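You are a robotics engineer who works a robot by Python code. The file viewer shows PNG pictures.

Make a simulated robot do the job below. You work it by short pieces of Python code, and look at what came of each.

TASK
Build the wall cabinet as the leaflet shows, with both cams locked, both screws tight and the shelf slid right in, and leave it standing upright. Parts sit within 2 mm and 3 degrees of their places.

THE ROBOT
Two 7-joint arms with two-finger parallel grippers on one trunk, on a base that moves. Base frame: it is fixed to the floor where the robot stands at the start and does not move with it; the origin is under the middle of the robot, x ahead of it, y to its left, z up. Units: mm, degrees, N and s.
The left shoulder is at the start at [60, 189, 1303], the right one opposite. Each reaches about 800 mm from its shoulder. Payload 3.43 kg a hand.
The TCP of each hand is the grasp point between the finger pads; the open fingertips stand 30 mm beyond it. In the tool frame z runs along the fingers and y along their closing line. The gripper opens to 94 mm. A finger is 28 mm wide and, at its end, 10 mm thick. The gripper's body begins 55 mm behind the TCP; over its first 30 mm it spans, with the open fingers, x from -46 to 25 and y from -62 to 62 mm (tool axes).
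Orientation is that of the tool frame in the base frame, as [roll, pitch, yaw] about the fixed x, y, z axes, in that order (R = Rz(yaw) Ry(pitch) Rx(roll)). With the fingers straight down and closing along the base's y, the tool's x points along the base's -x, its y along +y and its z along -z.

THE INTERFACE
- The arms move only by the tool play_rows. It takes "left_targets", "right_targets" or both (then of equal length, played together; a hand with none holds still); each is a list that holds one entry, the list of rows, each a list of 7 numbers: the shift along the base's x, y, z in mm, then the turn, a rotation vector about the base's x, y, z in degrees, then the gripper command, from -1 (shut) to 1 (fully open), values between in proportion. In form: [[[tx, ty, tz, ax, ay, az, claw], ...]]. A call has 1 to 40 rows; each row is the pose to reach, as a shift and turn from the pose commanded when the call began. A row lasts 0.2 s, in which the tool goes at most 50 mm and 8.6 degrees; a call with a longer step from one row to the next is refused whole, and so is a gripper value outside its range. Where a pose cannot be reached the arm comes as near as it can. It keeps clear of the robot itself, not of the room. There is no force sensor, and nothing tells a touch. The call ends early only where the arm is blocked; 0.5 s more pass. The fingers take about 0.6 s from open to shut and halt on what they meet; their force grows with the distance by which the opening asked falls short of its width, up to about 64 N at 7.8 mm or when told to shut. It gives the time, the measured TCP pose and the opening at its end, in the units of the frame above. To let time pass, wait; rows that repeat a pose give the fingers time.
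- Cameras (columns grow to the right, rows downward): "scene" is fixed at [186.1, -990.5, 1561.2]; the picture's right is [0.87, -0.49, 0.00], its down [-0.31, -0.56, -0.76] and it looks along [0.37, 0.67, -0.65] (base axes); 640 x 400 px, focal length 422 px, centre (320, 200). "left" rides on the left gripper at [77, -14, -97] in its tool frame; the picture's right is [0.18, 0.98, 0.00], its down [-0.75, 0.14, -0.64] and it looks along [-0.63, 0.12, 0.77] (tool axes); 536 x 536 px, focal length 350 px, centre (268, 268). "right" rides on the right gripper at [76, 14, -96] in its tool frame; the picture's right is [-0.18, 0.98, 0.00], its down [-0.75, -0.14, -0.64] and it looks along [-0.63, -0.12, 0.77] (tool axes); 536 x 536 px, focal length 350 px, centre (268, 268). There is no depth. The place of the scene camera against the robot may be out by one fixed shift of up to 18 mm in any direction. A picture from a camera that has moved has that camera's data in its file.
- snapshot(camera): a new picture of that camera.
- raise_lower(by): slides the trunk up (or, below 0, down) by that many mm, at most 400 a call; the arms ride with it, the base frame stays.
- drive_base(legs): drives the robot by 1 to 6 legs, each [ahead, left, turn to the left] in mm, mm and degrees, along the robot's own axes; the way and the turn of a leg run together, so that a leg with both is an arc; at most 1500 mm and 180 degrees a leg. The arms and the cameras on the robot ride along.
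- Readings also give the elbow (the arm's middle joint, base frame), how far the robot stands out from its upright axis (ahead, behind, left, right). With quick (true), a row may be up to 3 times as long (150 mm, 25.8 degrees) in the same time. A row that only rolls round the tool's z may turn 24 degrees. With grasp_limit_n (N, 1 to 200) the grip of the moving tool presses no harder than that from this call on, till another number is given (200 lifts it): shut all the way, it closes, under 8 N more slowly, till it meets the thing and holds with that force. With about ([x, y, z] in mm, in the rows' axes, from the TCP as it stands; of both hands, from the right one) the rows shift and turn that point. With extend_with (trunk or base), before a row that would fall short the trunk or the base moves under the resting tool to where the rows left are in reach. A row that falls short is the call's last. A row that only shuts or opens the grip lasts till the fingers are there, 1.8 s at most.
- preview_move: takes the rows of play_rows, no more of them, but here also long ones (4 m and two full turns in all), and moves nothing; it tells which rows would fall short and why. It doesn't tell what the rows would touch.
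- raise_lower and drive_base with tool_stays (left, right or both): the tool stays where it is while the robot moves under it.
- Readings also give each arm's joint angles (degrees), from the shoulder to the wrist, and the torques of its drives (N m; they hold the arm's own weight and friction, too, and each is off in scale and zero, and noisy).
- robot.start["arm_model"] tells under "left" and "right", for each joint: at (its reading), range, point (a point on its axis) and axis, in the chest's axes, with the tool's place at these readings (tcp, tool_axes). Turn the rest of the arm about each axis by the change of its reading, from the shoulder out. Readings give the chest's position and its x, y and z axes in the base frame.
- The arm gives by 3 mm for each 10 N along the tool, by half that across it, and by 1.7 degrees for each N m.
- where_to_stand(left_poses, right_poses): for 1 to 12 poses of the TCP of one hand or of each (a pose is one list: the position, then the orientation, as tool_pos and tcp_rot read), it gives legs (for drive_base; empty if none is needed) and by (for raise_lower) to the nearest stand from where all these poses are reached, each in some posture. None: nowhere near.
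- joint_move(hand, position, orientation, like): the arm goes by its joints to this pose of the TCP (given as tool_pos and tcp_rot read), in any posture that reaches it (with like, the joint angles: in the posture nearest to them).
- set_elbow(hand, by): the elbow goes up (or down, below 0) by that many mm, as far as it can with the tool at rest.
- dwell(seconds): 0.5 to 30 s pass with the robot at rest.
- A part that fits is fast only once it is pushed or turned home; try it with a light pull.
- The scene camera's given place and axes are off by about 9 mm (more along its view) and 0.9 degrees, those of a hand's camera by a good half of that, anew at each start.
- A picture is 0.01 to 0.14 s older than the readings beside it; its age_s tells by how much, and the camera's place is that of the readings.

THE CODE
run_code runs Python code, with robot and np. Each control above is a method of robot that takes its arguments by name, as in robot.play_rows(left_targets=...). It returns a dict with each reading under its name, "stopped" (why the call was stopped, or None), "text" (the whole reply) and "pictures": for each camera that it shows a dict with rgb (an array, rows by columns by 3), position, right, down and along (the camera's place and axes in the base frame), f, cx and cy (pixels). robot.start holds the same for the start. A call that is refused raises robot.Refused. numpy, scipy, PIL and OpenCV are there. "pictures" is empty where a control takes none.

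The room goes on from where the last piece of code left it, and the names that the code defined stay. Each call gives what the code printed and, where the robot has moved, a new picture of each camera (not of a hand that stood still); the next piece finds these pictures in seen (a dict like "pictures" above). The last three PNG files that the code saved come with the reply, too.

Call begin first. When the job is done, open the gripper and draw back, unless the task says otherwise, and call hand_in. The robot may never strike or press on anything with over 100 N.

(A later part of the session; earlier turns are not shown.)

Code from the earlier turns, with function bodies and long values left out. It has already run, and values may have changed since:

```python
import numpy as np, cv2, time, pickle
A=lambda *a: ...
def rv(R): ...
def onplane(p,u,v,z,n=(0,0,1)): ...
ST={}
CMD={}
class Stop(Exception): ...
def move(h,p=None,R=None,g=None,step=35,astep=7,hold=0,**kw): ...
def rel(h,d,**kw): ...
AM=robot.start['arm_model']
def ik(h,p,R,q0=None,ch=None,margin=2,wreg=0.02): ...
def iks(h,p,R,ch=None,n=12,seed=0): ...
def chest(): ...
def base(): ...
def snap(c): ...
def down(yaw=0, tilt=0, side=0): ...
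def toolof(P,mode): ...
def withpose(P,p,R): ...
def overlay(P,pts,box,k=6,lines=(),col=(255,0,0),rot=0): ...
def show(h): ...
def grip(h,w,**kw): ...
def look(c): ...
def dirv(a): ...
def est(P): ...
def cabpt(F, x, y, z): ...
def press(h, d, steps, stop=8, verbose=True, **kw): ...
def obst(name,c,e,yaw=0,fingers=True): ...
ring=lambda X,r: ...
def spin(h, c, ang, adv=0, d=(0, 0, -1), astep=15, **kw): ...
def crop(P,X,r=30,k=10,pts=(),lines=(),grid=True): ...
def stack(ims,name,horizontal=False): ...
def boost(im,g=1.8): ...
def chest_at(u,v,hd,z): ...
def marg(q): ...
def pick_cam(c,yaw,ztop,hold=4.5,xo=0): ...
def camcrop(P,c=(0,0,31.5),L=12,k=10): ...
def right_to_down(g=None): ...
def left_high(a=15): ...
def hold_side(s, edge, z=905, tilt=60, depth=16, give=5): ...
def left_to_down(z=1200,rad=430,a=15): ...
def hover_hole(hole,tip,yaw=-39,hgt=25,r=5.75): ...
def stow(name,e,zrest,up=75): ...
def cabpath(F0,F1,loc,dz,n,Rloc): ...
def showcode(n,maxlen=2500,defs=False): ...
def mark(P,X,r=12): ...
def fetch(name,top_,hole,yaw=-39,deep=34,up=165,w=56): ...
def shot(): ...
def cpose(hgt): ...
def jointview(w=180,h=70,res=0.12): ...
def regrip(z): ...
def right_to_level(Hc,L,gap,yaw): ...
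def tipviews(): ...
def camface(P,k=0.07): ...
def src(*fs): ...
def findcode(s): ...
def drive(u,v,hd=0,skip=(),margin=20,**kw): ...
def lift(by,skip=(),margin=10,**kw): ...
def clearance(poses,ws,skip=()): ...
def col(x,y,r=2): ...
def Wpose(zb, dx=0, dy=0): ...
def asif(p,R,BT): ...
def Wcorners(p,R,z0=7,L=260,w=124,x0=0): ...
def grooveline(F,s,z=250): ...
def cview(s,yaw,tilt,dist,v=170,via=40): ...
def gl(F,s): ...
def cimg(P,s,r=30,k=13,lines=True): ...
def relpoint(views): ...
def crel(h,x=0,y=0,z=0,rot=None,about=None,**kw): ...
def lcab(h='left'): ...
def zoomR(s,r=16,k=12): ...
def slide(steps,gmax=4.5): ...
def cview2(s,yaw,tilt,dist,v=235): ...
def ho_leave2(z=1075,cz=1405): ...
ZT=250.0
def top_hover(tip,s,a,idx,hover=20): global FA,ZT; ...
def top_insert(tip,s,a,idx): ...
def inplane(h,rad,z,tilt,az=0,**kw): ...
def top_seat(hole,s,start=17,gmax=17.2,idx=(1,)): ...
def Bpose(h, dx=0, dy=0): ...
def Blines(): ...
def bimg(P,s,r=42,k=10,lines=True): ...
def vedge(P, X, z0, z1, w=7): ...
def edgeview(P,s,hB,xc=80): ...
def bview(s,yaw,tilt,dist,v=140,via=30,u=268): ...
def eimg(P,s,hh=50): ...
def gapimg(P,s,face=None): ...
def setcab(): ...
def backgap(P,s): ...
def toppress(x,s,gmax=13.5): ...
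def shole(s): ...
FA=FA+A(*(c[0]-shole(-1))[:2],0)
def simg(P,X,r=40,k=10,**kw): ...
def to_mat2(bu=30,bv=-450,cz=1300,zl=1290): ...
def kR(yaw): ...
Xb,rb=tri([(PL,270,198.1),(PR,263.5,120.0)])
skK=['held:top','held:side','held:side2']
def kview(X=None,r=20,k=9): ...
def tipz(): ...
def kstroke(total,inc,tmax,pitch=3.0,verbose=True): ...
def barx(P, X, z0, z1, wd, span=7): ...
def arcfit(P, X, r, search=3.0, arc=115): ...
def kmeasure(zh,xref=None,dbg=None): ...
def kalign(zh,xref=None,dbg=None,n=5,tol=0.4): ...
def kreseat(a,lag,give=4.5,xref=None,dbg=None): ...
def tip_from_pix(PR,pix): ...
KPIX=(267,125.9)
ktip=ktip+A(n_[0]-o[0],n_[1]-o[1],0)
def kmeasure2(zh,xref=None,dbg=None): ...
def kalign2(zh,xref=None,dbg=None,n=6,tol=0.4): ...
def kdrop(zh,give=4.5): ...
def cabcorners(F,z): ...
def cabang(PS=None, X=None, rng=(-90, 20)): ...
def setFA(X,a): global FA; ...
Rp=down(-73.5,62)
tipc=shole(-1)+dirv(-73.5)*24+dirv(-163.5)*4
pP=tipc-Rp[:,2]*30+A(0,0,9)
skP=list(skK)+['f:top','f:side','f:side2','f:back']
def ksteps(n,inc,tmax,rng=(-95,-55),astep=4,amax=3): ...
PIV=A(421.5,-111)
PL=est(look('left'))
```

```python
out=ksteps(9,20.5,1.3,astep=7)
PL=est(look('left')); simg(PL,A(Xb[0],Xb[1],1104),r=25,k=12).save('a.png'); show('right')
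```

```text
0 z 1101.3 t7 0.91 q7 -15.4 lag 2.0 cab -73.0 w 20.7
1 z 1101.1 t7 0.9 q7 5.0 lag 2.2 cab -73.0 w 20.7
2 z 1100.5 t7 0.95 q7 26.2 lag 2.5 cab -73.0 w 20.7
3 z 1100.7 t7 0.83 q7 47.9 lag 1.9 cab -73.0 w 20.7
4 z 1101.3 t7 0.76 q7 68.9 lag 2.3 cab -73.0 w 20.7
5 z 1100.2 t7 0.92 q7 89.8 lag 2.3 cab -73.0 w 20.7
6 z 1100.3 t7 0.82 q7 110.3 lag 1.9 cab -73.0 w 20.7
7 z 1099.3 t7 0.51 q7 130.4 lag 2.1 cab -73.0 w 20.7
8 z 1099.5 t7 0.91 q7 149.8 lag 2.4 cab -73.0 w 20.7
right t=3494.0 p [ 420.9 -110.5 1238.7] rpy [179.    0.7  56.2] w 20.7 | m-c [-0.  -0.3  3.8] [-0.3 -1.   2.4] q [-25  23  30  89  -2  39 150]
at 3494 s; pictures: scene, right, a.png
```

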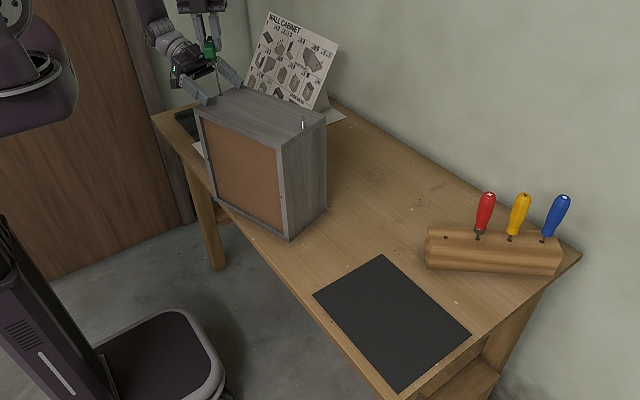

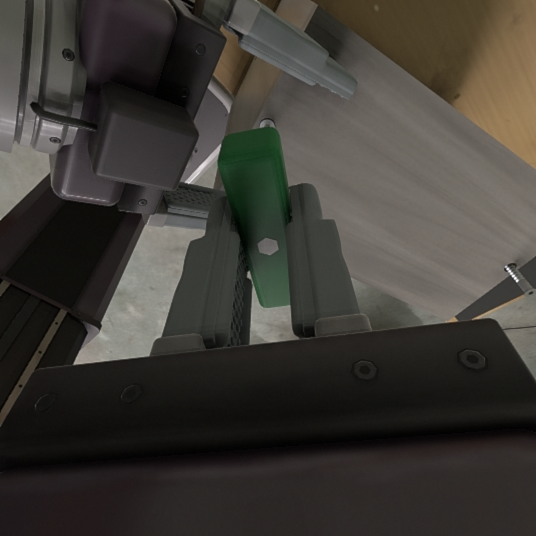

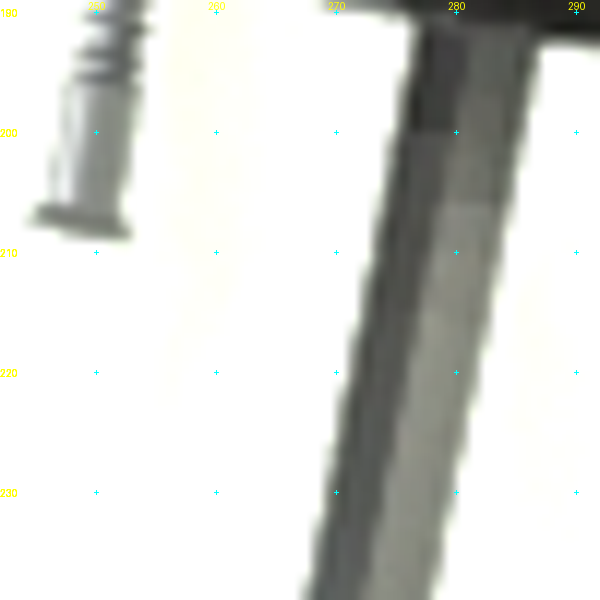

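```python
def lfix():
    global LFIX
    ps=[toolof(look('left'),'avg') for i in range(1)]; P=look('left'); LFIX=withpose(P,*toolof(P,'avg')); return LFIX
def lpic(): Q=dict(LFIX); Q['rgb']=look('left')['rgb']; return Q
def kmeasure3(zh,xref,dbg=None):
    PL=lpic(); PR=est(look('right')); p,R=PR['est']; t=p+R@ktip; X=A(Xb[0],Xb[1],zh); hz=max(tipz()-zh,0)
    xk,e1,s1=barx(PL,X,hz+4.0,hz+10,4.2)
    tt=onplane(PR,*KPIX,t[2]); c,s3,e2=arcfit(PR,A(tt[0],tt[1],t[2]-hz),5.0,search=4,arc=100)
    M=np.stack([e1[:2],e2[:2]]); d=np.linalg.solve(M,A(xref-xk,(c-tt)@e2))
    if dbg is not None:
        dbg.append(simg(PR,(c+tt)/2,r=16,k=9,lines=ring(c,5.0),pts=[tt],grid=False)); dbg.append(crop(PL,X,r=36,k=4,lines=[[X+e1*xk+A(0,0,z) for z in (hz+4,hz+10)],[X+e1*xref+A(0,0,z) for z in (-9,-1)]],grid=False))
    return A(d[0],d[1],0),(round(float(s1),1),round(float(s3),1)),(c-tt)[:2]
def kalign3(zh,xref,dbg=None,n=6,tol=0.45):
    for i in range(n):
        dd=[]; d,sc,raw=kmeasure3(zh,xref,dd); print('    err',d[:2].round(2),sc,raw.round(1),'tipz %.1f'%tipz())
        if np.linalg.norm(d)<tol: break
        if np.linalg.norm(d)>6: raise Stop('odd measure')
        rel('right',d*0.8,quiet=True,free=False,step=2,tol=20,skip=skP)
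    if dbg is not None: dbg+=dd
    return d
def kout(a,w=5.0):
    cc=CMD['right'][0]+CMD['right'][1]@ktip; spin('right',cc,-w,astep=5,skip=skP); zb=np.mean([tipz() for i in range(2)])
    xref=barx(lpic(),A(Xb[0],Xb[1],zb+3.2),4,10,4.2)[0]
    m,Rm=toolof(snap('right'),'avg'); off=(m+Rm@ktip-cc)*A(1,1,0)*0.6
    move('right',CMD['right'][0]+off+A(0,0,zb+9-cc[2]),quiet=True,free=False,step=3,tol=20,skip=skP); cc=CMD['right'][0]+CMD['right'][1]@ktip
    print('  floor %.1f lifted to %.1f'%(zb,tipz()),'off',off.round(1))
    spin('right',cc,-a,astep=8.4,skip=skP)
    rel('right',[0,0,-2],quiet=True,free=False,step=2,tol=20,skip=skP)
    return zb,xref
lfix(); zb,xref=kout(300)
dbg=[]; kalign3(zb+3.2,xref,dbg); stack(dbg,'b.png',True)
```

```text
floor 1099.7 lifted to 1107.2 off [1.6 0.1 0. ]
    err [-0.26 -0.15] (7.0, 3.1) [-0.5 -0.1] tipz 1105.6
at 3506 s; pictures: scene, right, b.png
```

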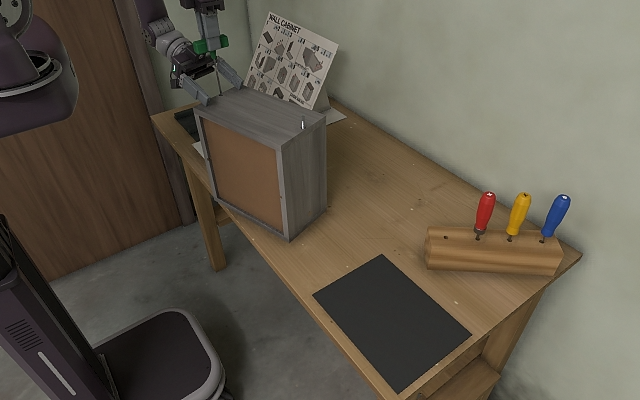

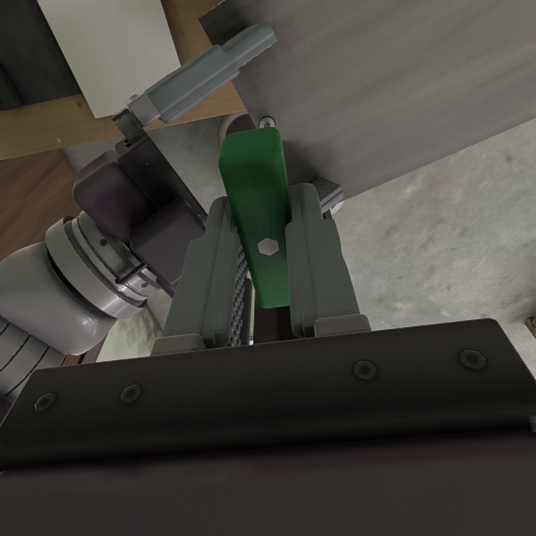

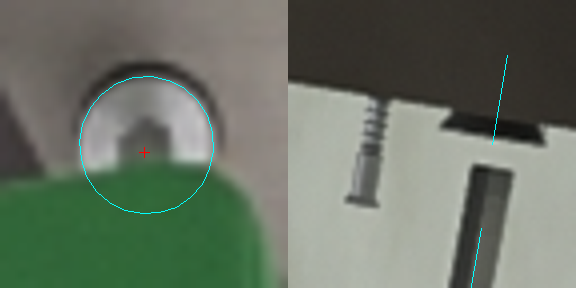

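```python
def kin(zb,give=4.5):
    cc=CMD['right'][0]+CMD['right'][1]@ktip
    move('right',CMD['right'][0]+A(0,0,zb-2.0-cc[2]),quiet=True,free=False,step=2,tol=20,skip=skP); z=tipz(); n=0; cc=CMD['right'][0]+CMD['right'][1]@ktip; zs=[round(z-zb,1)]
    while z>zb+1.6 and n<3:
        d=(6,-12,6)[n]; spin('right',cc,d,astep=4,skip=skP); z=tipz(); n+=1; zs.append(round(z-zb,1))
    ok=z<=zb+1.6; print('  drop',ok,[float(x) for x in zs],'q7',ST['right_joint angles'][6])
    if ok: rel('right',A(0,0,2.0-give),quiet=True,free=False,step=3,tol=20,skip=skP)
    return ok
ok=kin(zb)
if ok:
    out=ksteps(7,22,1.2,astep=7)
def headview(r=14,k=12):
    P=lpic(); return crop(P,A(Xb[0],Xb[1],1100),r=r*2,k=k)
headview().save('a.png')
```

```text
drop True [0.3] q7 -155.4
0 z 1098.7 t7 0.81 q7 -135.9 lag 2.2 cab -73.0 w 20.7
1 z 1098.9 t7 0.83 q7 -113.9 lag 2.0 cab -73.0 w 20.7
2 z 1099.3 t7 0.77 q7 -91.9 lag 1.9 cab -73.0 w 20.7
3 z 1098.7 t7 0.72 q7 -69.7 lag 2.0 cab -73.0 w 20.7
4 z 1098.8 t7 0.83 q7 -47.6 lag 2.1 cab -73.0 w 20.7
5 z 1098.3 t7 1.01 q7 -25.7 lag 2.5 cab -73.0 w 20.7
6 z 1097.6 t7 0.96 q7 -3.6 lag 2.5 cab -73.0 w 20.7
at 3516 s; pictures: scene, right, a.png
```

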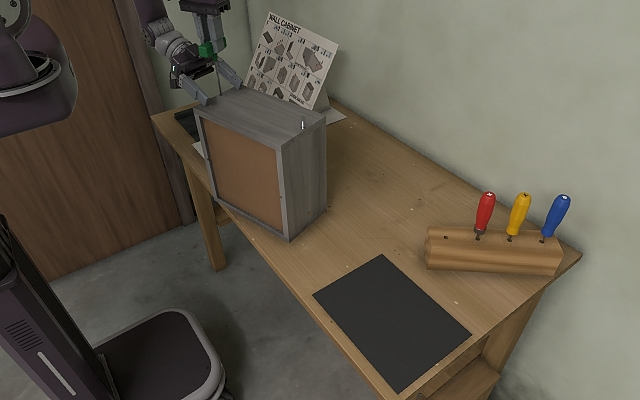

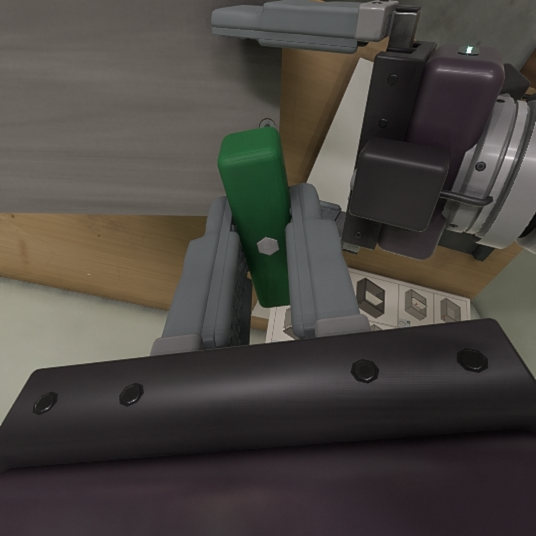

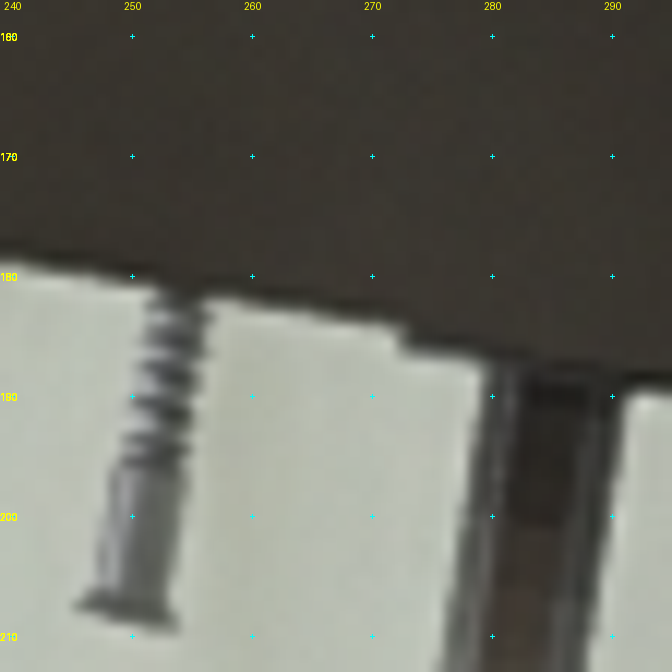

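```python
out=ksteps(15,10,1.55,astep=4)
def headview(k=12):
    P=lpic(); return crop(P,A(Xb[0],Xb[1],1100)+LFIX['right']*7,r=28,k=k)
headview().save('a.png'); show('left'); show('right')
```

```text
0 z 1097.9 t7 1.04 q7 6.9 lag 2.5 cab -73.0 w 20.7
1 z 1098.5 t7 1.0 q7 17.5 lag 2.4 cab -73.0 w 20.7
2 z 1098.8 t7 0.95 q7 28.3 lag 2.3 cab -73.0 w 20.7
3 z 1098.2 t7 0.93 q7 37.9 lag 2.6 cab -73.5 w 20.7
4 z 1098.1 t7 0.76 q7 49.0 lag 2.1 cab -73.0 w 20.7
5 z 1097.4 t7 0.99 q7 58.8 lag 2.2 cab -73.5 w 20.7
6 z 1097.4 t7 0.88 q7 68.9 lag 2.1 cab -73.5 w 20.7
7 z 1097.4 t7 0.94 q7 78.3 lag 2.5 cab -73.5 w 20.7
8 z 1097.3 t7 0.79 q7 89.8 lag 1.8 cab -76.5 w 20.8
left t=3524.7 p [ 417.4 -109.2 1124.6] rpy [179.9  64.1 106.4] w 93.8 | m-c [ 0.1  0.7 11.5] [-2.  -0.6 -0. ] q [ -6  45  50  82 -69 -63   4]
right t=3524.7 p [ 425.6 -110.9 1236.1] rpy [180.    1.6 116.6] w 20.8 | m-c [ 1.9 -0.4  3.6] [-0.5 -0.2  1.8] q [-24  24  29  88  -2  39  90]
at 3525 s; pictures: scene, right, a.png
```

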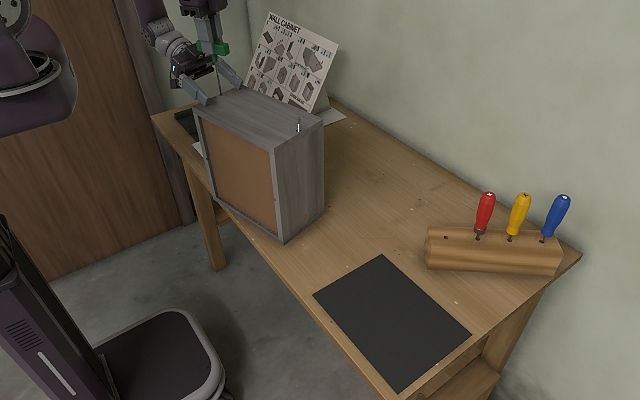

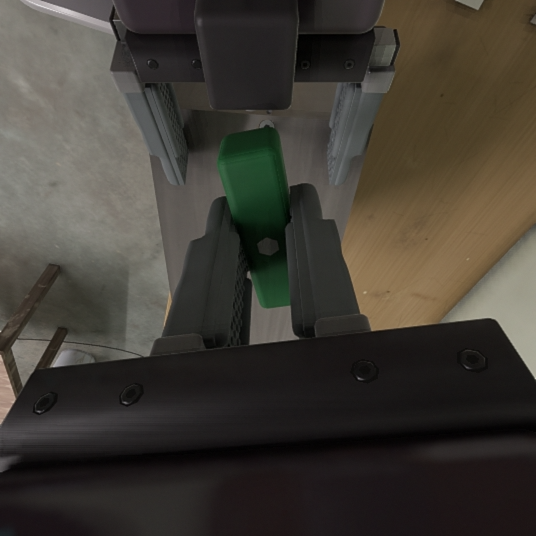

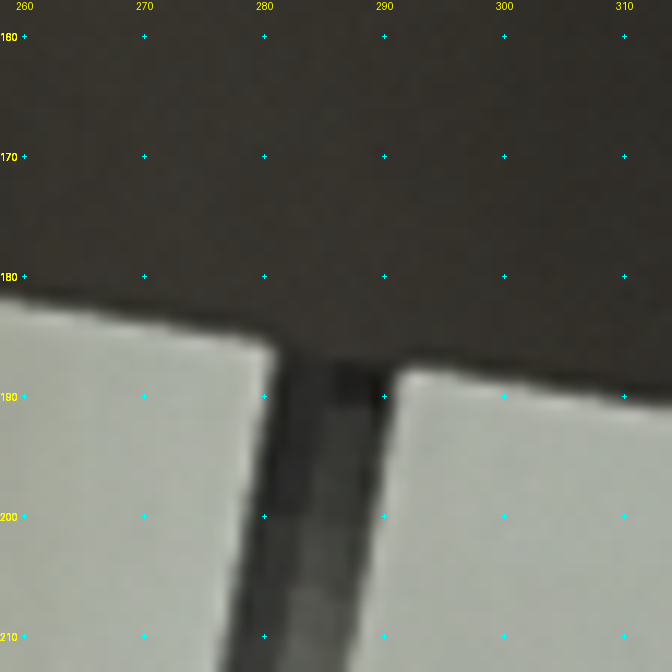

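```python
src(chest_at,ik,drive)
setFA(A(423.0,-111.5),-76.5)
def cgrip(F,tilt,s=-1,p=25,ztip=1040):
    R=down(F[2],tilt); tip=cabpt(F,-70+p,127*s,0); tip[2]=ztip; return tip-R[:,2]*30,R
print(base(),chest())
import inspect
for b in ((-4,-89,0),(100,-89,0),(180,-89,0),(180,-150,0),(230,-150,0),(230,-200,0),(180,-120,-20),(230,-100,-30)):
    ch=chest_at(A(b),1400)
    for tilt in (45,55):
        p,R=cgrip(FA,tilt); s=iks('left',p,R,ch)
        print(b,tilt,[list(np.round(q).astype(int)) for q in s][:2].__repr__().replace('np.int64',''))
```

```text
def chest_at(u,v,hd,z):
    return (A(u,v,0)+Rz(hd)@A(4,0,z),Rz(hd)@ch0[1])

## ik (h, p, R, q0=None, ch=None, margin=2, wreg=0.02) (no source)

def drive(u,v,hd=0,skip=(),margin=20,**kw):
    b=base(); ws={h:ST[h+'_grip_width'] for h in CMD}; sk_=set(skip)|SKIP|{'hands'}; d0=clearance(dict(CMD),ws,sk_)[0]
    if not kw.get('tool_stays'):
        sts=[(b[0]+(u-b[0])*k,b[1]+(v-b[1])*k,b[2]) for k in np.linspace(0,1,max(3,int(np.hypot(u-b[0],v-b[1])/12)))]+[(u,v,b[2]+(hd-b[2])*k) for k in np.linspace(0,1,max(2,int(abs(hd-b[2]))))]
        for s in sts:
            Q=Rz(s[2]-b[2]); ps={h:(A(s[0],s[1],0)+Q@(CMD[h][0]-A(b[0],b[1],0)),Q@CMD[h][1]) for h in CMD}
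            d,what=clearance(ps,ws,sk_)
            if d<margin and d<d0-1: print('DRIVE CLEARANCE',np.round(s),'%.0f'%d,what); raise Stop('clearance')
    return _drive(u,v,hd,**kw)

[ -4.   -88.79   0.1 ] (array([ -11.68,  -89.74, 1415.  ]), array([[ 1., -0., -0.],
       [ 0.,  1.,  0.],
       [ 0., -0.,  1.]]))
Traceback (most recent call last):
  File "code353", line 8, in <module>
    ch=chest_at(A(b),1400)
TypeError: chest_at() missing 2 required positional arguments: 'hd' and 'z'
at 3525 s; pictures: none, as the robot has not moved
```

```python
def fq(s,n=2): return [[int(round(x)) for x in q] for q in s[:n]]
print([tuple(j['range']) for j in AM['left']['joints']] if 'joints' in AM['left'] else AM['left'].keys())
for b in ((-4,-89,0),(100,-89,0),(180,-89,0),(180,-150,0),(230,-150,0),(230,-200,0),(180,-120,-20),(230,-100,-30)):
    ch=chest_at(*b,1400)
    for tilt in (45,55):
        p,R=cgrip(FA,tilt); s=iks('left',p,R,ch)
        print(b,tilt,fq(s,3))
```

```text
dict_keys(['at', 'range', 'point', 'axis', 'slides', 'tcp', 'tool_axes'])
(-4, -89, 0) 45 []
(-4, -89, 0) 55 []
(100, -89, 0) 45 [[-19, 71, 23, 50, -157, -77, 19]]
(100, -89, 0) 55 [[-18, 85, 14, 40, -155, -92, 20]]
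(180, -89, 0) 45 [[-23, 56, 38, 65, -152, -63, 14]]
(180, -89, 0) 55 [[-21, 66, 32, 58, -152, -76, 14]]
(180, -150, 0) 45 [[-15, 53, 39, 70, -157, -61, 10]]
(180, -150, 0) 55 [[-13, 64, 33, 63, -158, -73, 9]]
(230, -150, 0) 45 [[-17, 46, 48, 77, -154, -53, 6]]
(230, -150, 0) 55 [[-15, 56, 42, 71, -155, -65, 6]]
(230, -200, 0) 45 [[-9, 46, 46, 81, -160, -51, 4]]
(230, -200, 0) 55 [[-7, 56, 41, 74, -161, -64, 4]]
(180, -120, -20) 45 [[3, 44, 49, 79, -153, -52, 5]]
(180, -120, -20) 55 [[5, 55, 43, 73, -154, -63, 5]]
(230, -100, -30) 45 [[9, 32, 66, 83, -145, -44, -1], [9, 57, 24, 113, 45, 34, 166]]
(230, -100, -30) 55 [[12, 45, 57, 80, -148, -54, -1], [12, 76, -1, 119, 38, 44, 170]]
at 3525 s; pictures: none, as the robot has not moved
```

```python
print(AM['left']['range'])
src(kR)
def keypose(X,ztip,yaw):
    R=kR(yaw); return A(X[0],X[1],ztip)-R@ktip,R
for b in ((130,-100,0),(160,-110,0),(180,-100,0),(180,-150,0)):
  for zc in (1400,1450):
    ch=chest_at(*b,zc); p,R=cgrip(FA,48)
    q,e=ik('left',p,R,A(-20,60,35,60,-155,-65,14),ch)[:2]
    print(b,zc,'L',np.round(q),e)
    for X,zt in ((shole(-1),1097),(shole(1),1140),(shole(1),1097)):
        r=ik('right',*keypose(X,zt,-150),A(-24,24,29,88,0,39,0),ch); print('     R',np.round(r[0]),r[1])
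```

```text
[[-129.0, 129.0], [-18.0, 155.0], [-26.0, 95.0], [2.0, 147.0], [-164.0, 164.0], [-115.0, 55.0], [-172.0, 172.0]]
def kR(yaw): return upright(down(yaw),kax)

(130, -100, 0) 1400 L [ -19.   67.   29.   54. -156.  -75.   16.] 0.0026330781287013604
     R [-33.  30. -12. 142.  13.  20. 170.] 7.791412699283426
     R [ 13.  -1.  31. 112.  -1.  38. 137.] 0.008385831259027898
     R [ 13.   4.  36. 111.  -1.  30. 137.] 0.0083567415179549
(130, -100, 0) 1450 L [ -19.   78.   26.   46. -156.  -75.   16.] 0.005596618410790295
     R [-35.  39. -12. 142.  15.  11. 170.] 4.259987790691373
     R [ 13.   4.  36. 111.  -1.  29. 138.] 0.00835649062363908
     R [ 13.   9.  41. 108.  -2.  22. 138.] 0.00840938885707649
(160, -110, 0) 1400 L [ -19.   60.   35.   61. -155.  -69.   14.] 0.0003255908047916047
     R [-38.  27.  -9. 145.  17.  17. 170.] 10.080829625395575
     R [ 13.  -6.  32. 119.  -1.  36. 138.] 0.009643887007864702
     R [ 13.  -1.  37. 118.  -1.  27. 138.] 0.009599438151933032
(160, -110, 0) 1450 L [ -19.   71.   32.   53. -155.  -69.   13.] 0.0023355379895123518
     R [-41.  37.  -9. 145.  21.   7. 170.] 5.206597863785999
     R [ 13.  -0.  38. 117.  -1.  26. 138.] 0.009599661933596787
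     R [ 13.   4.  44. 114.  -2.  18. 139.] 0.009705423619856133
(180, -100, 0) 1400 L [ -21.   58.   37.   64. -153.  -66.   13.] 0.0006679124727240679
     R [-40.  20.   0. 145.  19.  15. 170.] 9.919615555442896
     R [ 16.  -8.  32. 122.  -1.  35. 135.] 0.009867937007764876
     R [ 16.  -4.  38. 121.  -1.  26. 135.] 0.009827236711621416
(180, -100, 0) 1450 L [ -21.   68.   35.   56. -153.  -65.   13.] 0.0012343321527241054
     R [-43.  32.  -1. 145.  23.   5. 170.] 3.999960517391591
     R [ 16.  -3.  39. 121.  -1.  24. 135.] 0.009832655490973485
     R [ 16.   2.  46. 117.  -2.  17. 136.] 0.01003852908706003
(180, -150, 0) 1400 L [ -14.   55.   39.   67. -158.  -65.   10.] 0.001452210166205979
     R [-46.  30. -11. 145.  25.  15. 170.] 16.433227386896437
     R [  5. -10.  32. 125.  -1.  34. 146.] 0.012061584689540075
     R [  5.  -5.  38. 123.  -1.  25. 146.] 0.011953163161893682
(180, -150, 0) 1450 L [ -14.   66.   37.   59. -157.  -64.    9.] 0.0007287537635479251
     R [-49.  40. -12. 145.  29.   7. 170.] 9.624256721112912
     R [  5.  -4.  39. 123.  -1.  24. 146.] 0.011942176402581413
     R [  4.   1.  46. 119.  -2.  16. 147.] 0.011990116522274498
at 3525 s; pictures: none, as the robot has not moved
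```

```python
ch=chest_at(145,-105,0,1415)
r=ik('right',*keypose(shole(-1),1097,40),A(-35,10,29,110,0,35,0),ch); print(np.round(r[0]),r[1])
cc=CMD['right'][0]+CMD['right'][1]@ktip; spin('right',cc,-5,astep=5,skip=skP); zbN=np.mean([tipz() for i in range(2)]); mN,RN=toolof(snap('right'),'avg'); yawN=np.degrees(np.arctan2(RN[1,0],RN[0,0])); print('floor',zbN,'yaw',yawN, mN+RN@ktip)
off=(mN+RN@ktip-cc)*A(1,1,0)*0.7
move('right',CMD['right'][0]+off+A(0,0,zbN+9-cc[2]),quiet=True,free=False,step=3,tol=20,skip=skP); print(tipz())
rel('right',[0,0,45],skip=skP,step=15)
rel('left',[0,0,12],quiet=True,free=False,step=4,tol=20,skip=skP); rel('left',A(0,0,25)-dirv(-73.5)*70,skip=skP,step=15)
PL=est(look('left')); PR=est(look('right'))
stack([simg(PL,shole(-1),r=30,k=8),simg(PR,shole(-1),r=20,k=12)],'a.png',True)
```

```text
[-40.   5.  34. 118.   0.  22.  -0.] 0.0017835401507288464
floor 1097.1804112955633 yaw 119.68116872450575 [ 426.03 -110.75 1097.18]
1104.6160971033873
right t=3527.8 p [ 426.7 -113.4 1288.2] rpy [-180.     1.2  119.7] w 20.7 | m-c [ 1.1 -2.  -2.3] [-0.1 -0.1 -0.1] q [-24  19  26  89  -2  47  85]
left t=3530.2 p [ 398.   -42.8 1150. ] rpy [179.7  62.2 106. ] w 93.8 | m-c [ 0.6  0.  -0.1] [-0.2 -0.2 -0.2] q [  6  36  51  92 -80 -62   1]
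at 3530 s; pictures: scene, right, left, a.png
```

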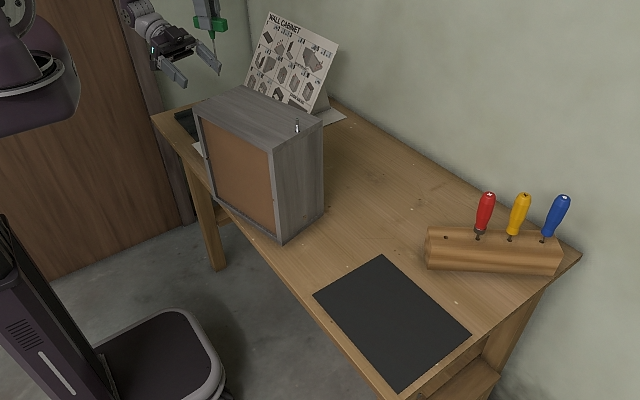

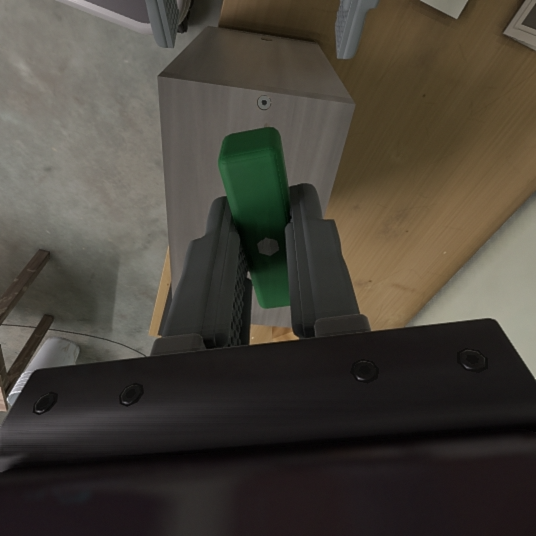

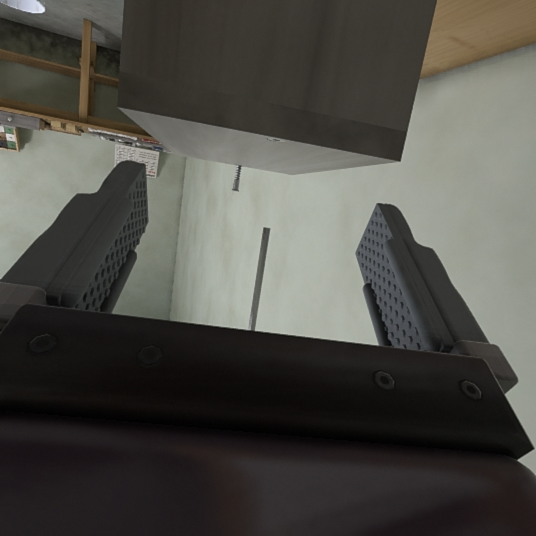

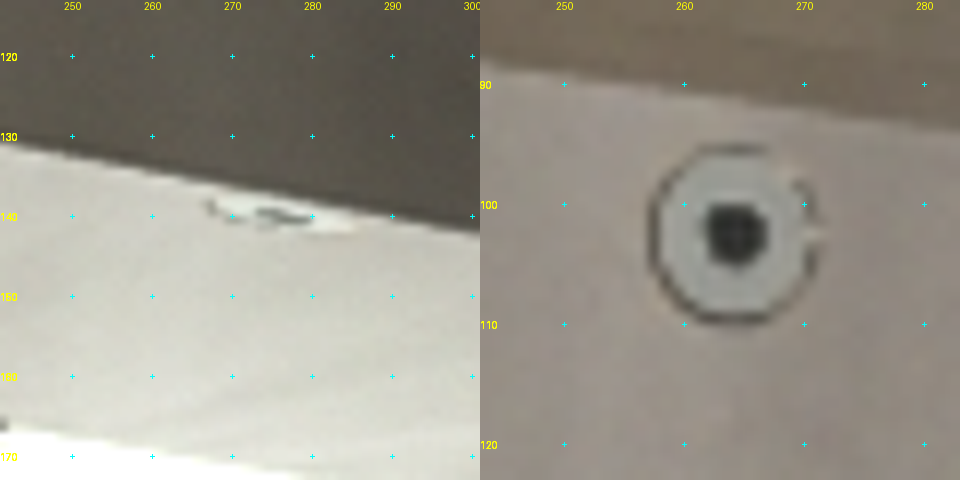

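```python
PHN=(yawN+76.5)%60
rel('left',[0,0,50],quiet=True); rel('right',[0,-60,25],quiet=True)
drive(145,-105,0); print(base(),chest()[0])
show('left');show('right')
p,R=cgrip(FA,48); pre=p-R[:,2]*75+dirv(13.5)*15
move('left',A(580,-20,1190),down(-125,55),step=30)
move('left',pre+A(0,0,45),R,step=30)
move('left',pre,R,step=20)
```

```text
base [ 140.72 -102.38    0.  ] None stands out [491.0, 264.0, 272.0, 270.0]
[ 140.72 -102.38    0.  ] [ 145.31 -103.56 1415.7 ]
left t=3534.7 p [ 549.4  -61.1 1200.7] rpy [180.   62.1 106.4] w 93.8 | m-c [0. 0. 0.] [0. 0. 0.] q [  5  27  48  99 -82 -61   6]
right t=3534.7 p [ 577.4 -188.7 1314.8] rpy [-179.7    1.   119.7] w 20.7 | m-c [0. 0. 0.] [0. 0. 0.] q [-16  13  25  94  -2  48  77]
left t=3536.9 p [ 578.5  -18.8 1192.1] rpy [-179.7   54.9   55. ] w 93.8 | m-c [-1.5  1.2  2.1] [ 0.2  0.1 -0.2] q [   4   53   24   68 -140  -80   27]
left t=3539.1 p [ 555.   -80.3 1154.8] rpy [179.4  48.   13.2] w 93.8 | m-c [-2.2 -1.  -0.5] [-0.4 -0.1  0.1] q [ -14   65   18   54 -159  -88   18]
left t=3540.4 p [ 557.7  -80.6 1109.3] rpy [180.   48.2  13.5] w 93.8 | m-c [ 0.5 -1.3 -1. ] [-0.   0.2 -0. ] q [ -14   74   16   48 -160  -87   18]
at 3540 s; pictures: scene, right, left
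```

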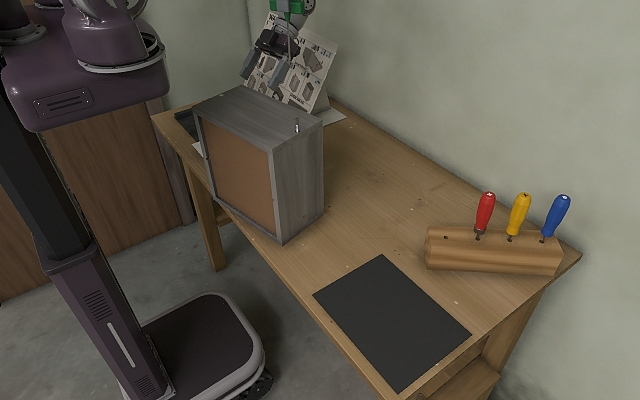

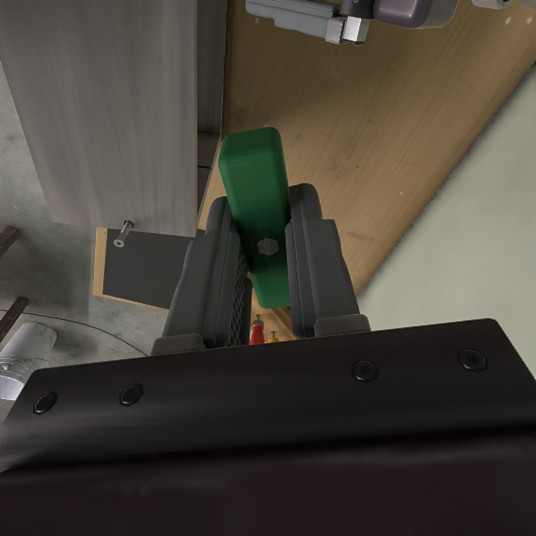

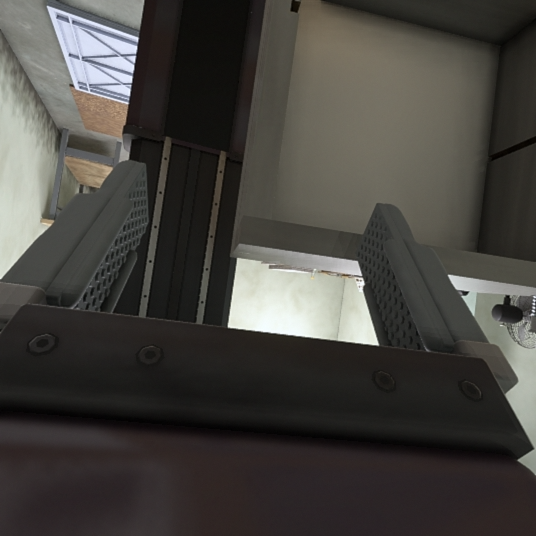

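```python
def frontlines(F):
    L=[]
    for y in (-135,-119,119,135): L.append([cabpt(F,-70,y,0),cabpt(F,-70,y,ZT)])
    for z in (-16,0,ZT,ZT+16): L.append([cabpt(F,-70,-135,z),cabpt(F,-70,135,z)])
    L.append([cabpt(F,-70,-119,ZT),cabpt(F,68,-119,ZT),cabpt(F,68,-119,0),cabpt(F,68,119,0),cabpt(F,68,119,ZT)])
    return L
PL=est(look('left')); Q=dict(PL); Q['rgb']=boost(PL['rgb']) if False else np.clip(PL['rgb']*1.6,0,255).astype(np.uint8)
overlay(Q,[],(180,0,536,300),k=3.5,lines=frontlines(FA)).save('a.png')
```

```text
at 3540 s; pictures: a.png
```

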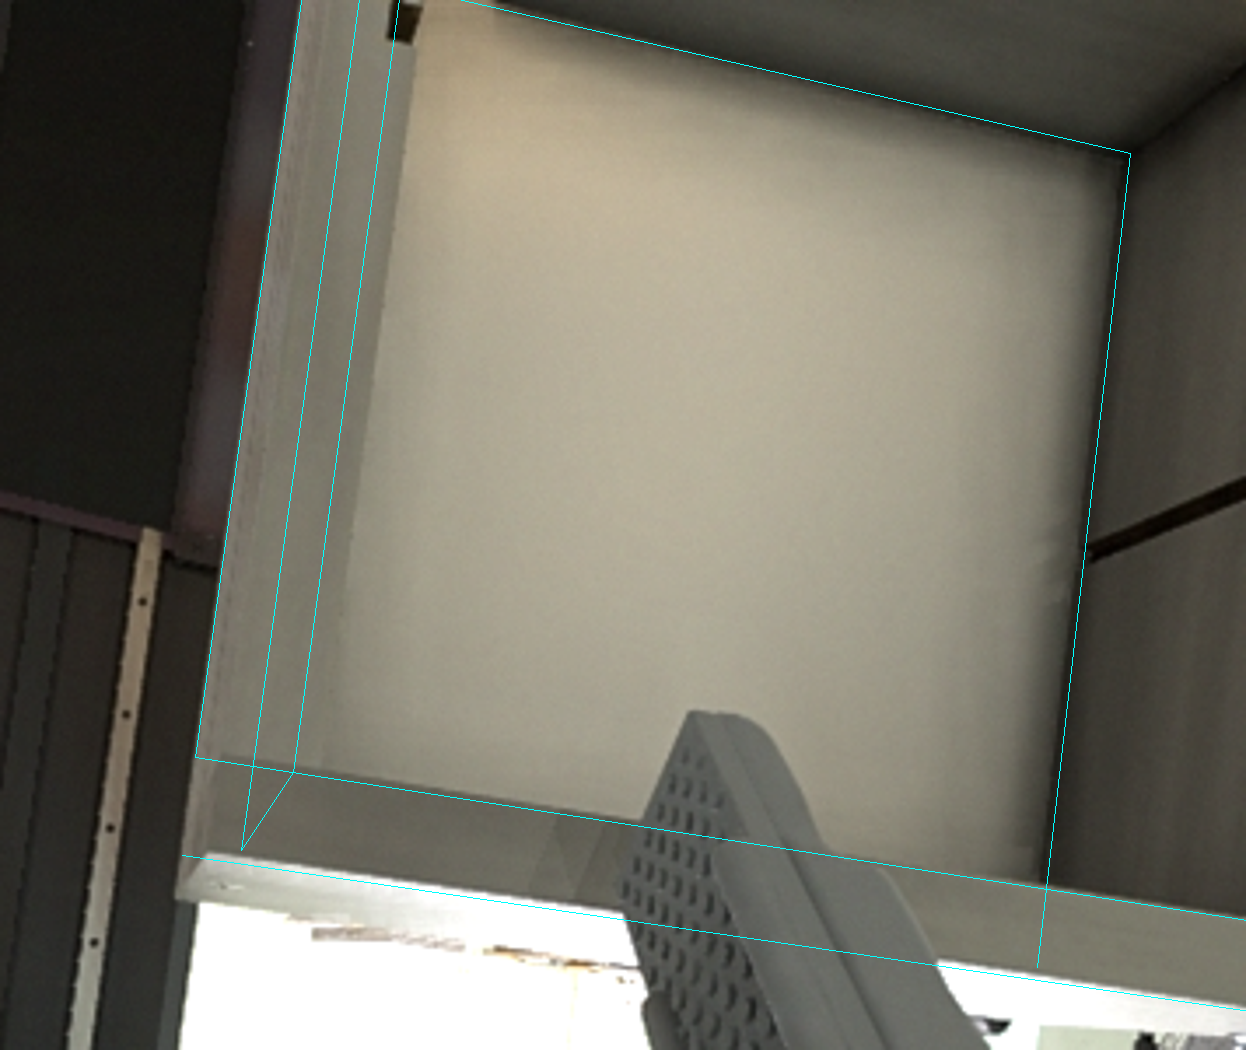

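```python
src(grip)
FA[:2]+=dirv(-76.5)[:2]*3.5; setcab(); obst('scr2',shole(1)+A(0,0,16),(5,5,16),0)
p,R=cgrip(FA,48)
grip('left',50)
move('left',p-R[:,2]*40,R,step=15,skip=skP,free=False)
move('left',p,R,step=10,skip=skP,free=False)
PL=est(look('left')); Q=dict(PL); Q['rgb']=np.clip(PL['rgb']*1.6,0,255).astype(np.uint8)
overlay(Q,[],(100,0,456,330),k=3,lines=frontlines(FA)).save('a.png')
```

```text
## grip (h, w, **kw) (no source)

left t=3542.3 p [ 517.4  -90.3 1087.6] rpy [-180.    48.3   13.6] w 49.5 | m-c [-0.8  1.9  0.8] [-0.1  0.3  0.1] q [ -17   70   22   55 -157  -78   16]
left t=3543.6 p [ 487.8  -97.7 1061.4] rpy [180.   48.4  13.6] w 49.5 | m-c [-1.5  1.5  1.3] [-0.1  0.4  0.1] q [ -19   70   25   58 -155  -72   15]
at 3544 s; pictures: scene, left, a.png
```

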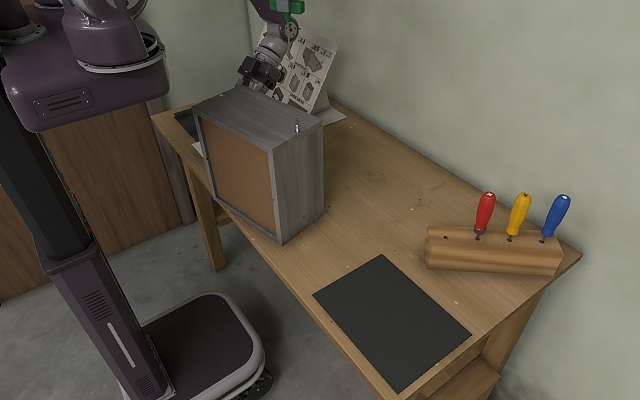

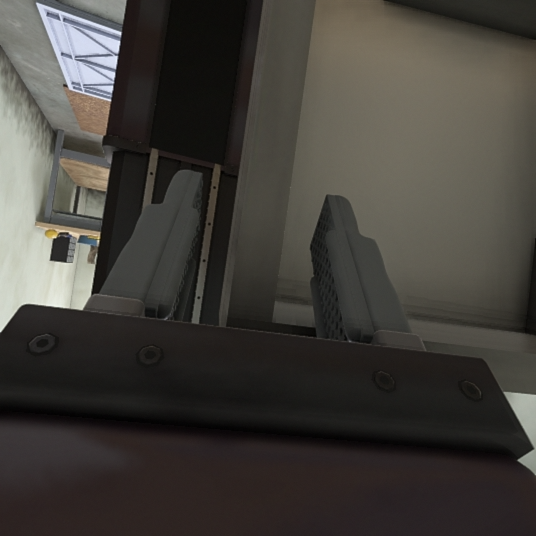

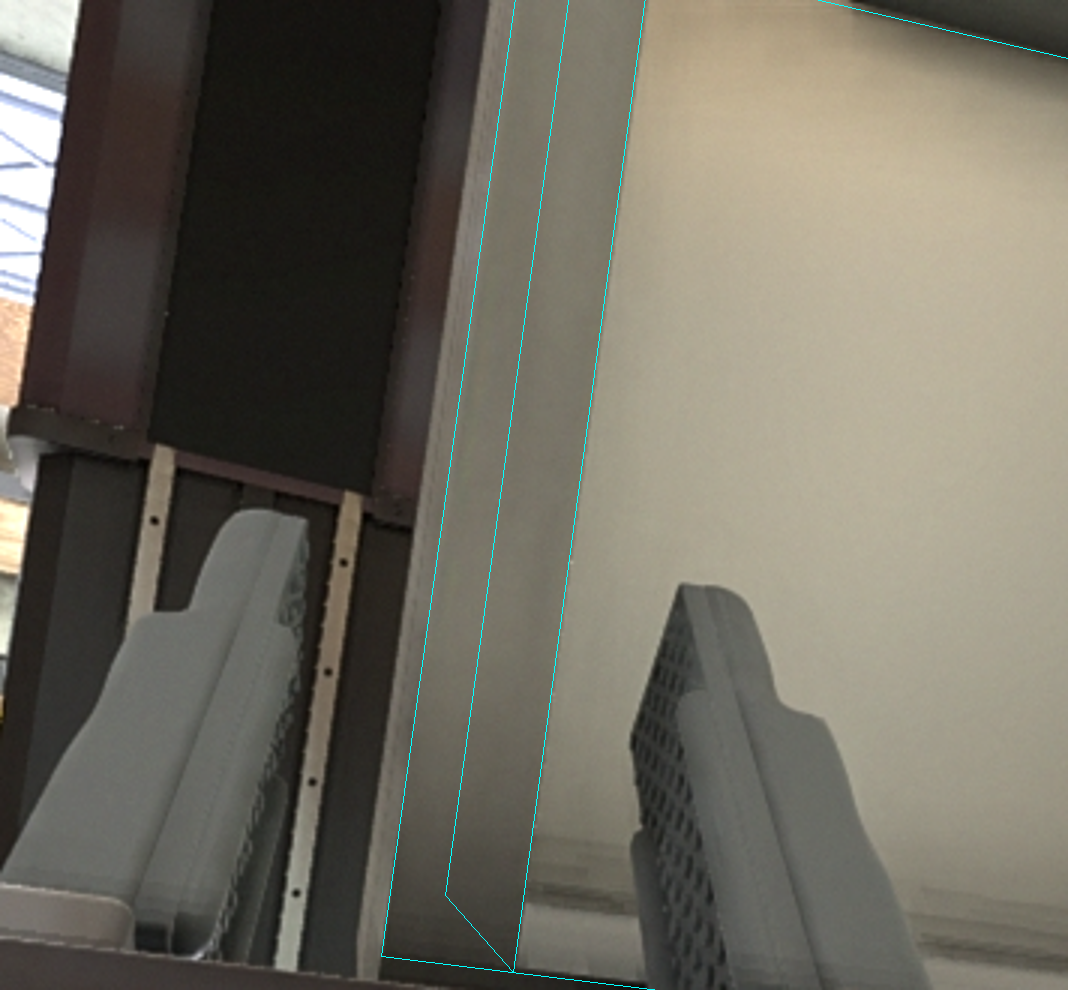

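```python
grip('left',22); grip('left',0); show('left')
skH=list(skP)+['scr2']
yaw=40+145; yaw=yaw-((yaw-(PHN-76.5))%60)   # hex phase, wrist far enough from its end
yaw=yaw-60*1; print(yaw)
p,R=keypose(shole(-1),1135,yaw)
move('right',p+A(30,-40,25),R,step=25,skip=skP)
move('right',p,R,step=15,skip=skP)
p,R=keypose(shole(-1),1112,yaw); move('right',p,R,step=8,skip=skP,free=False)
PR=est(look('right')); p,R=PR['est']; t=p+R@ktip; simg(PR,t,r=24,k=12).save('a.png')
```

```text
left t=3544.7 p [ 488.   -97.4 1061.8] rpy [-179.7   48.1   13.6] w 20.1 | m-c [-1.2  1.8  1.7] [ 0.2  0.1 -0.1] q [ -19   70   25   58 -156  -72   15]
119.68116872450577
right t=3551.0 p [ 451.1 -154.6 1299.2] rpy [179.7   1.2 -60.3] w 20.7 | m-c [-2.4 -0.8 -0.1] [-0.   0.3  0. ] q [-28  -4  32 115   2  38 -93]
right t=3552.2 p [ 423.6 -113.7 1275.8] rpy [-179.8    1.2  -60.4] w 20.7 | m-c [0.1 0.1 1.5] [ 0.2 -0.1 -0.1] q [-38  -2  35 115   2  32 -83]
right t=3553.8 p [ 422.1 -112.8 1252.2] rpy [-179.8    1.2  -60.4] w 20.7 | m-c [-1.4  1.   0.9] [ 0.2 -0.1 -0.1] q [-38   0  37 114   2  28 -83]
at 3554 s; pictures: scene, right, left, a.png
```

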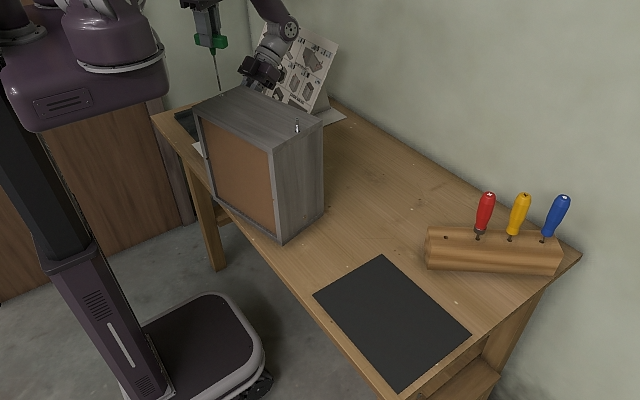

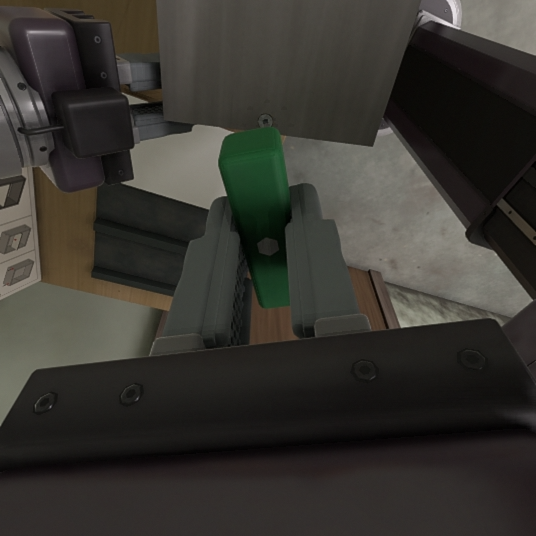

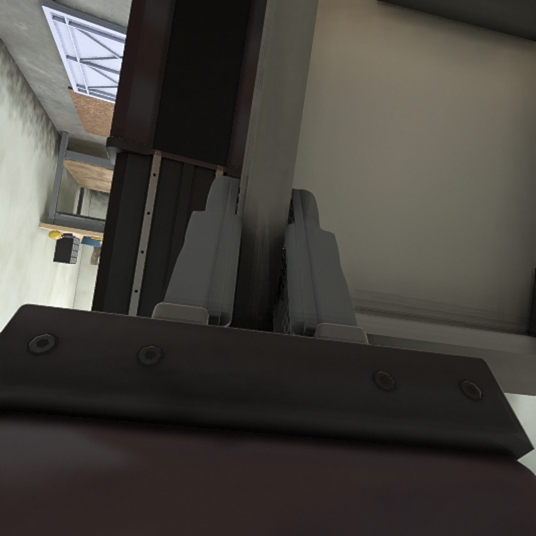

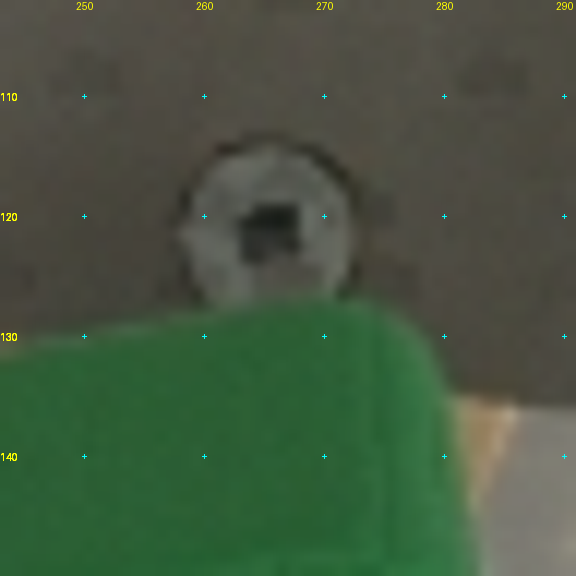

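```python
KPIX=(267,126.6)
def kmeasure1(zh,dbg=None,r=5.0):
    PR=est(look('right')); p,R=PR['est']; t=p+R@ktip; hz=max(tipz()-zh,0)
    tt=onplane(PR,*KPIX,t[2]); c,s3,e2=arcfit(PR,A(tt[0],tt[1],t[2]-hz),r,search=4,arc=105)
    if dbg is not None: dbg.append(simg(PR,(c+tt)/2,r=16,k=12,lines=ring(c,r),pts=[tt],grid=True))
    return (c-tt)*A(1,1,0),round(float(s3),1)
def kalign1(zh,dbg=None,n=6,tol=0.45,r=5.0):
    for i in range(n):
        dd=[]; d,sc=kmeasure1(zh,dd,r); print('    err',d[:2].round(2),sc,'tipz %.1f'%tipz())
        if np.linalg.norm(d)<tol or i==n-1: break
        if np.linalg.norm(d)>6: raise Stop('odd measure')
        rel('right',d*0.8,quiet=True,free=False,step=2,tol=20,skip=skH)
    if dbg is not None: dbg+=dd
    return d
dbg=[]; print(kmeasure1(1100.1,dbg))
rel('right',[0,0,-8],quiet=True,free=False,step=3,tol=20,skip=skH)
kalign1(1100.1,dbg); stack(dbg,'b.png',True)
```

```text
(array([ 0.61,  1.59, -0.  ]), 2.0)
    err [1.09 2.61] 2.0 tipz 1104.2
    err [0.77 0.81] 2.1 tipz 1102.9
    err [ 0.22 -0.03] 2.0 tipz 1103.3
at 3556 s; pictures: scene, right, b.png
```

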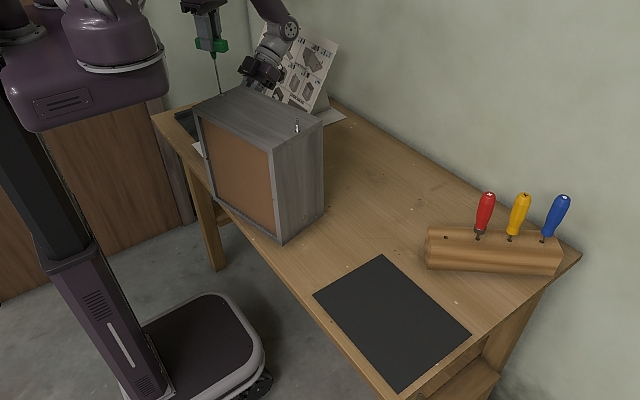

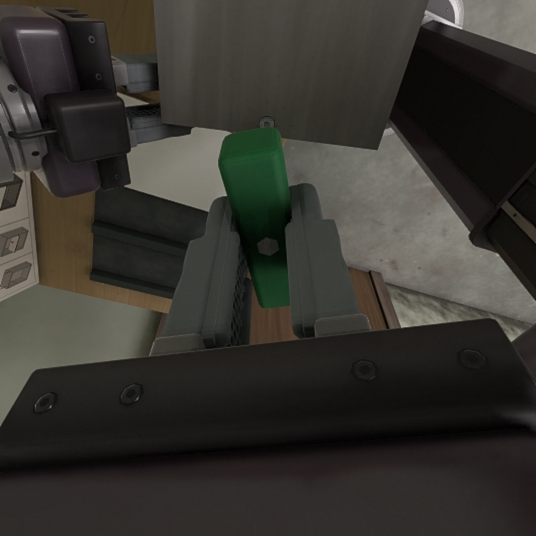

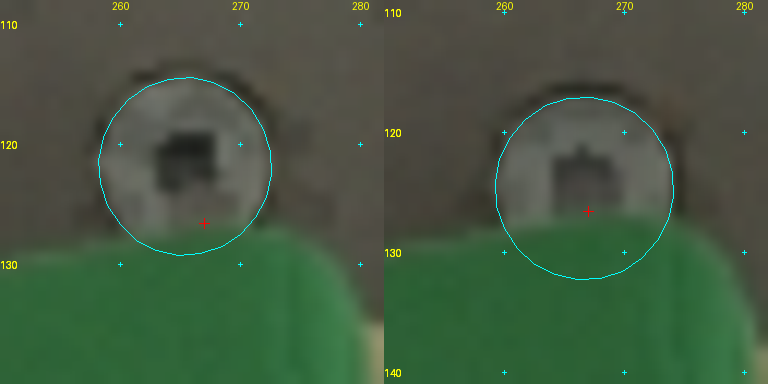

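```python
skP=skH
ok=kin(1097.2)
def edgeang():
    # the cabinet's angle from the scene picture
    return cabang(rng=(-90,-62),X=PIV)
PIV=shole(-1)[:2]-dirv(-76.5)[:2]*3.5
if ok:
    out=ksteps(8,3,1.6,rng=(-90,-62),astep=1.5,amax=6)
show('left');show('right')
```

```text
drop True [0.5] q7 -83.3
0 z 1097.4 t7 0.15 q7 -80.8 lag 0.9 cab -77.5 w 20.7
1 z 1097.6 t7 0.93 q7 -79.7 lag 2.4 cab -78.0 w 20.7
2 z 1097.3 t7 1.13 q7 -76.6 lag 2.7 cab -78.5 w 20.7
3 z 1098.1 t7 1.28 q7 -74.5 lag 3.2 cab -79.5 w 20.8
4 z 1097.3 t7 1.73 q7 -74.0 lag 3.9 cab -81.5 w 20.8
left t=3561.1 p [ 488.   -97.4 1061.8] rpy [-179.7   48.1   13.6] w 19.9 | m-c [-1.2  1.8  1.7] [ 0.2  0.1 -0.1] q [ -20   70   25   57 -157  -73   16]
right t=3561.1 p [ 425.6 -110.  1236.1] rpy [179.8   1.8 -71.3] w 20.8 | m-c [0.3 1.  4.2] [0.7 0.4 4. ] q [-38   3  38 113   4  25 -74]
at 3561 s; pictures: scene, right
```

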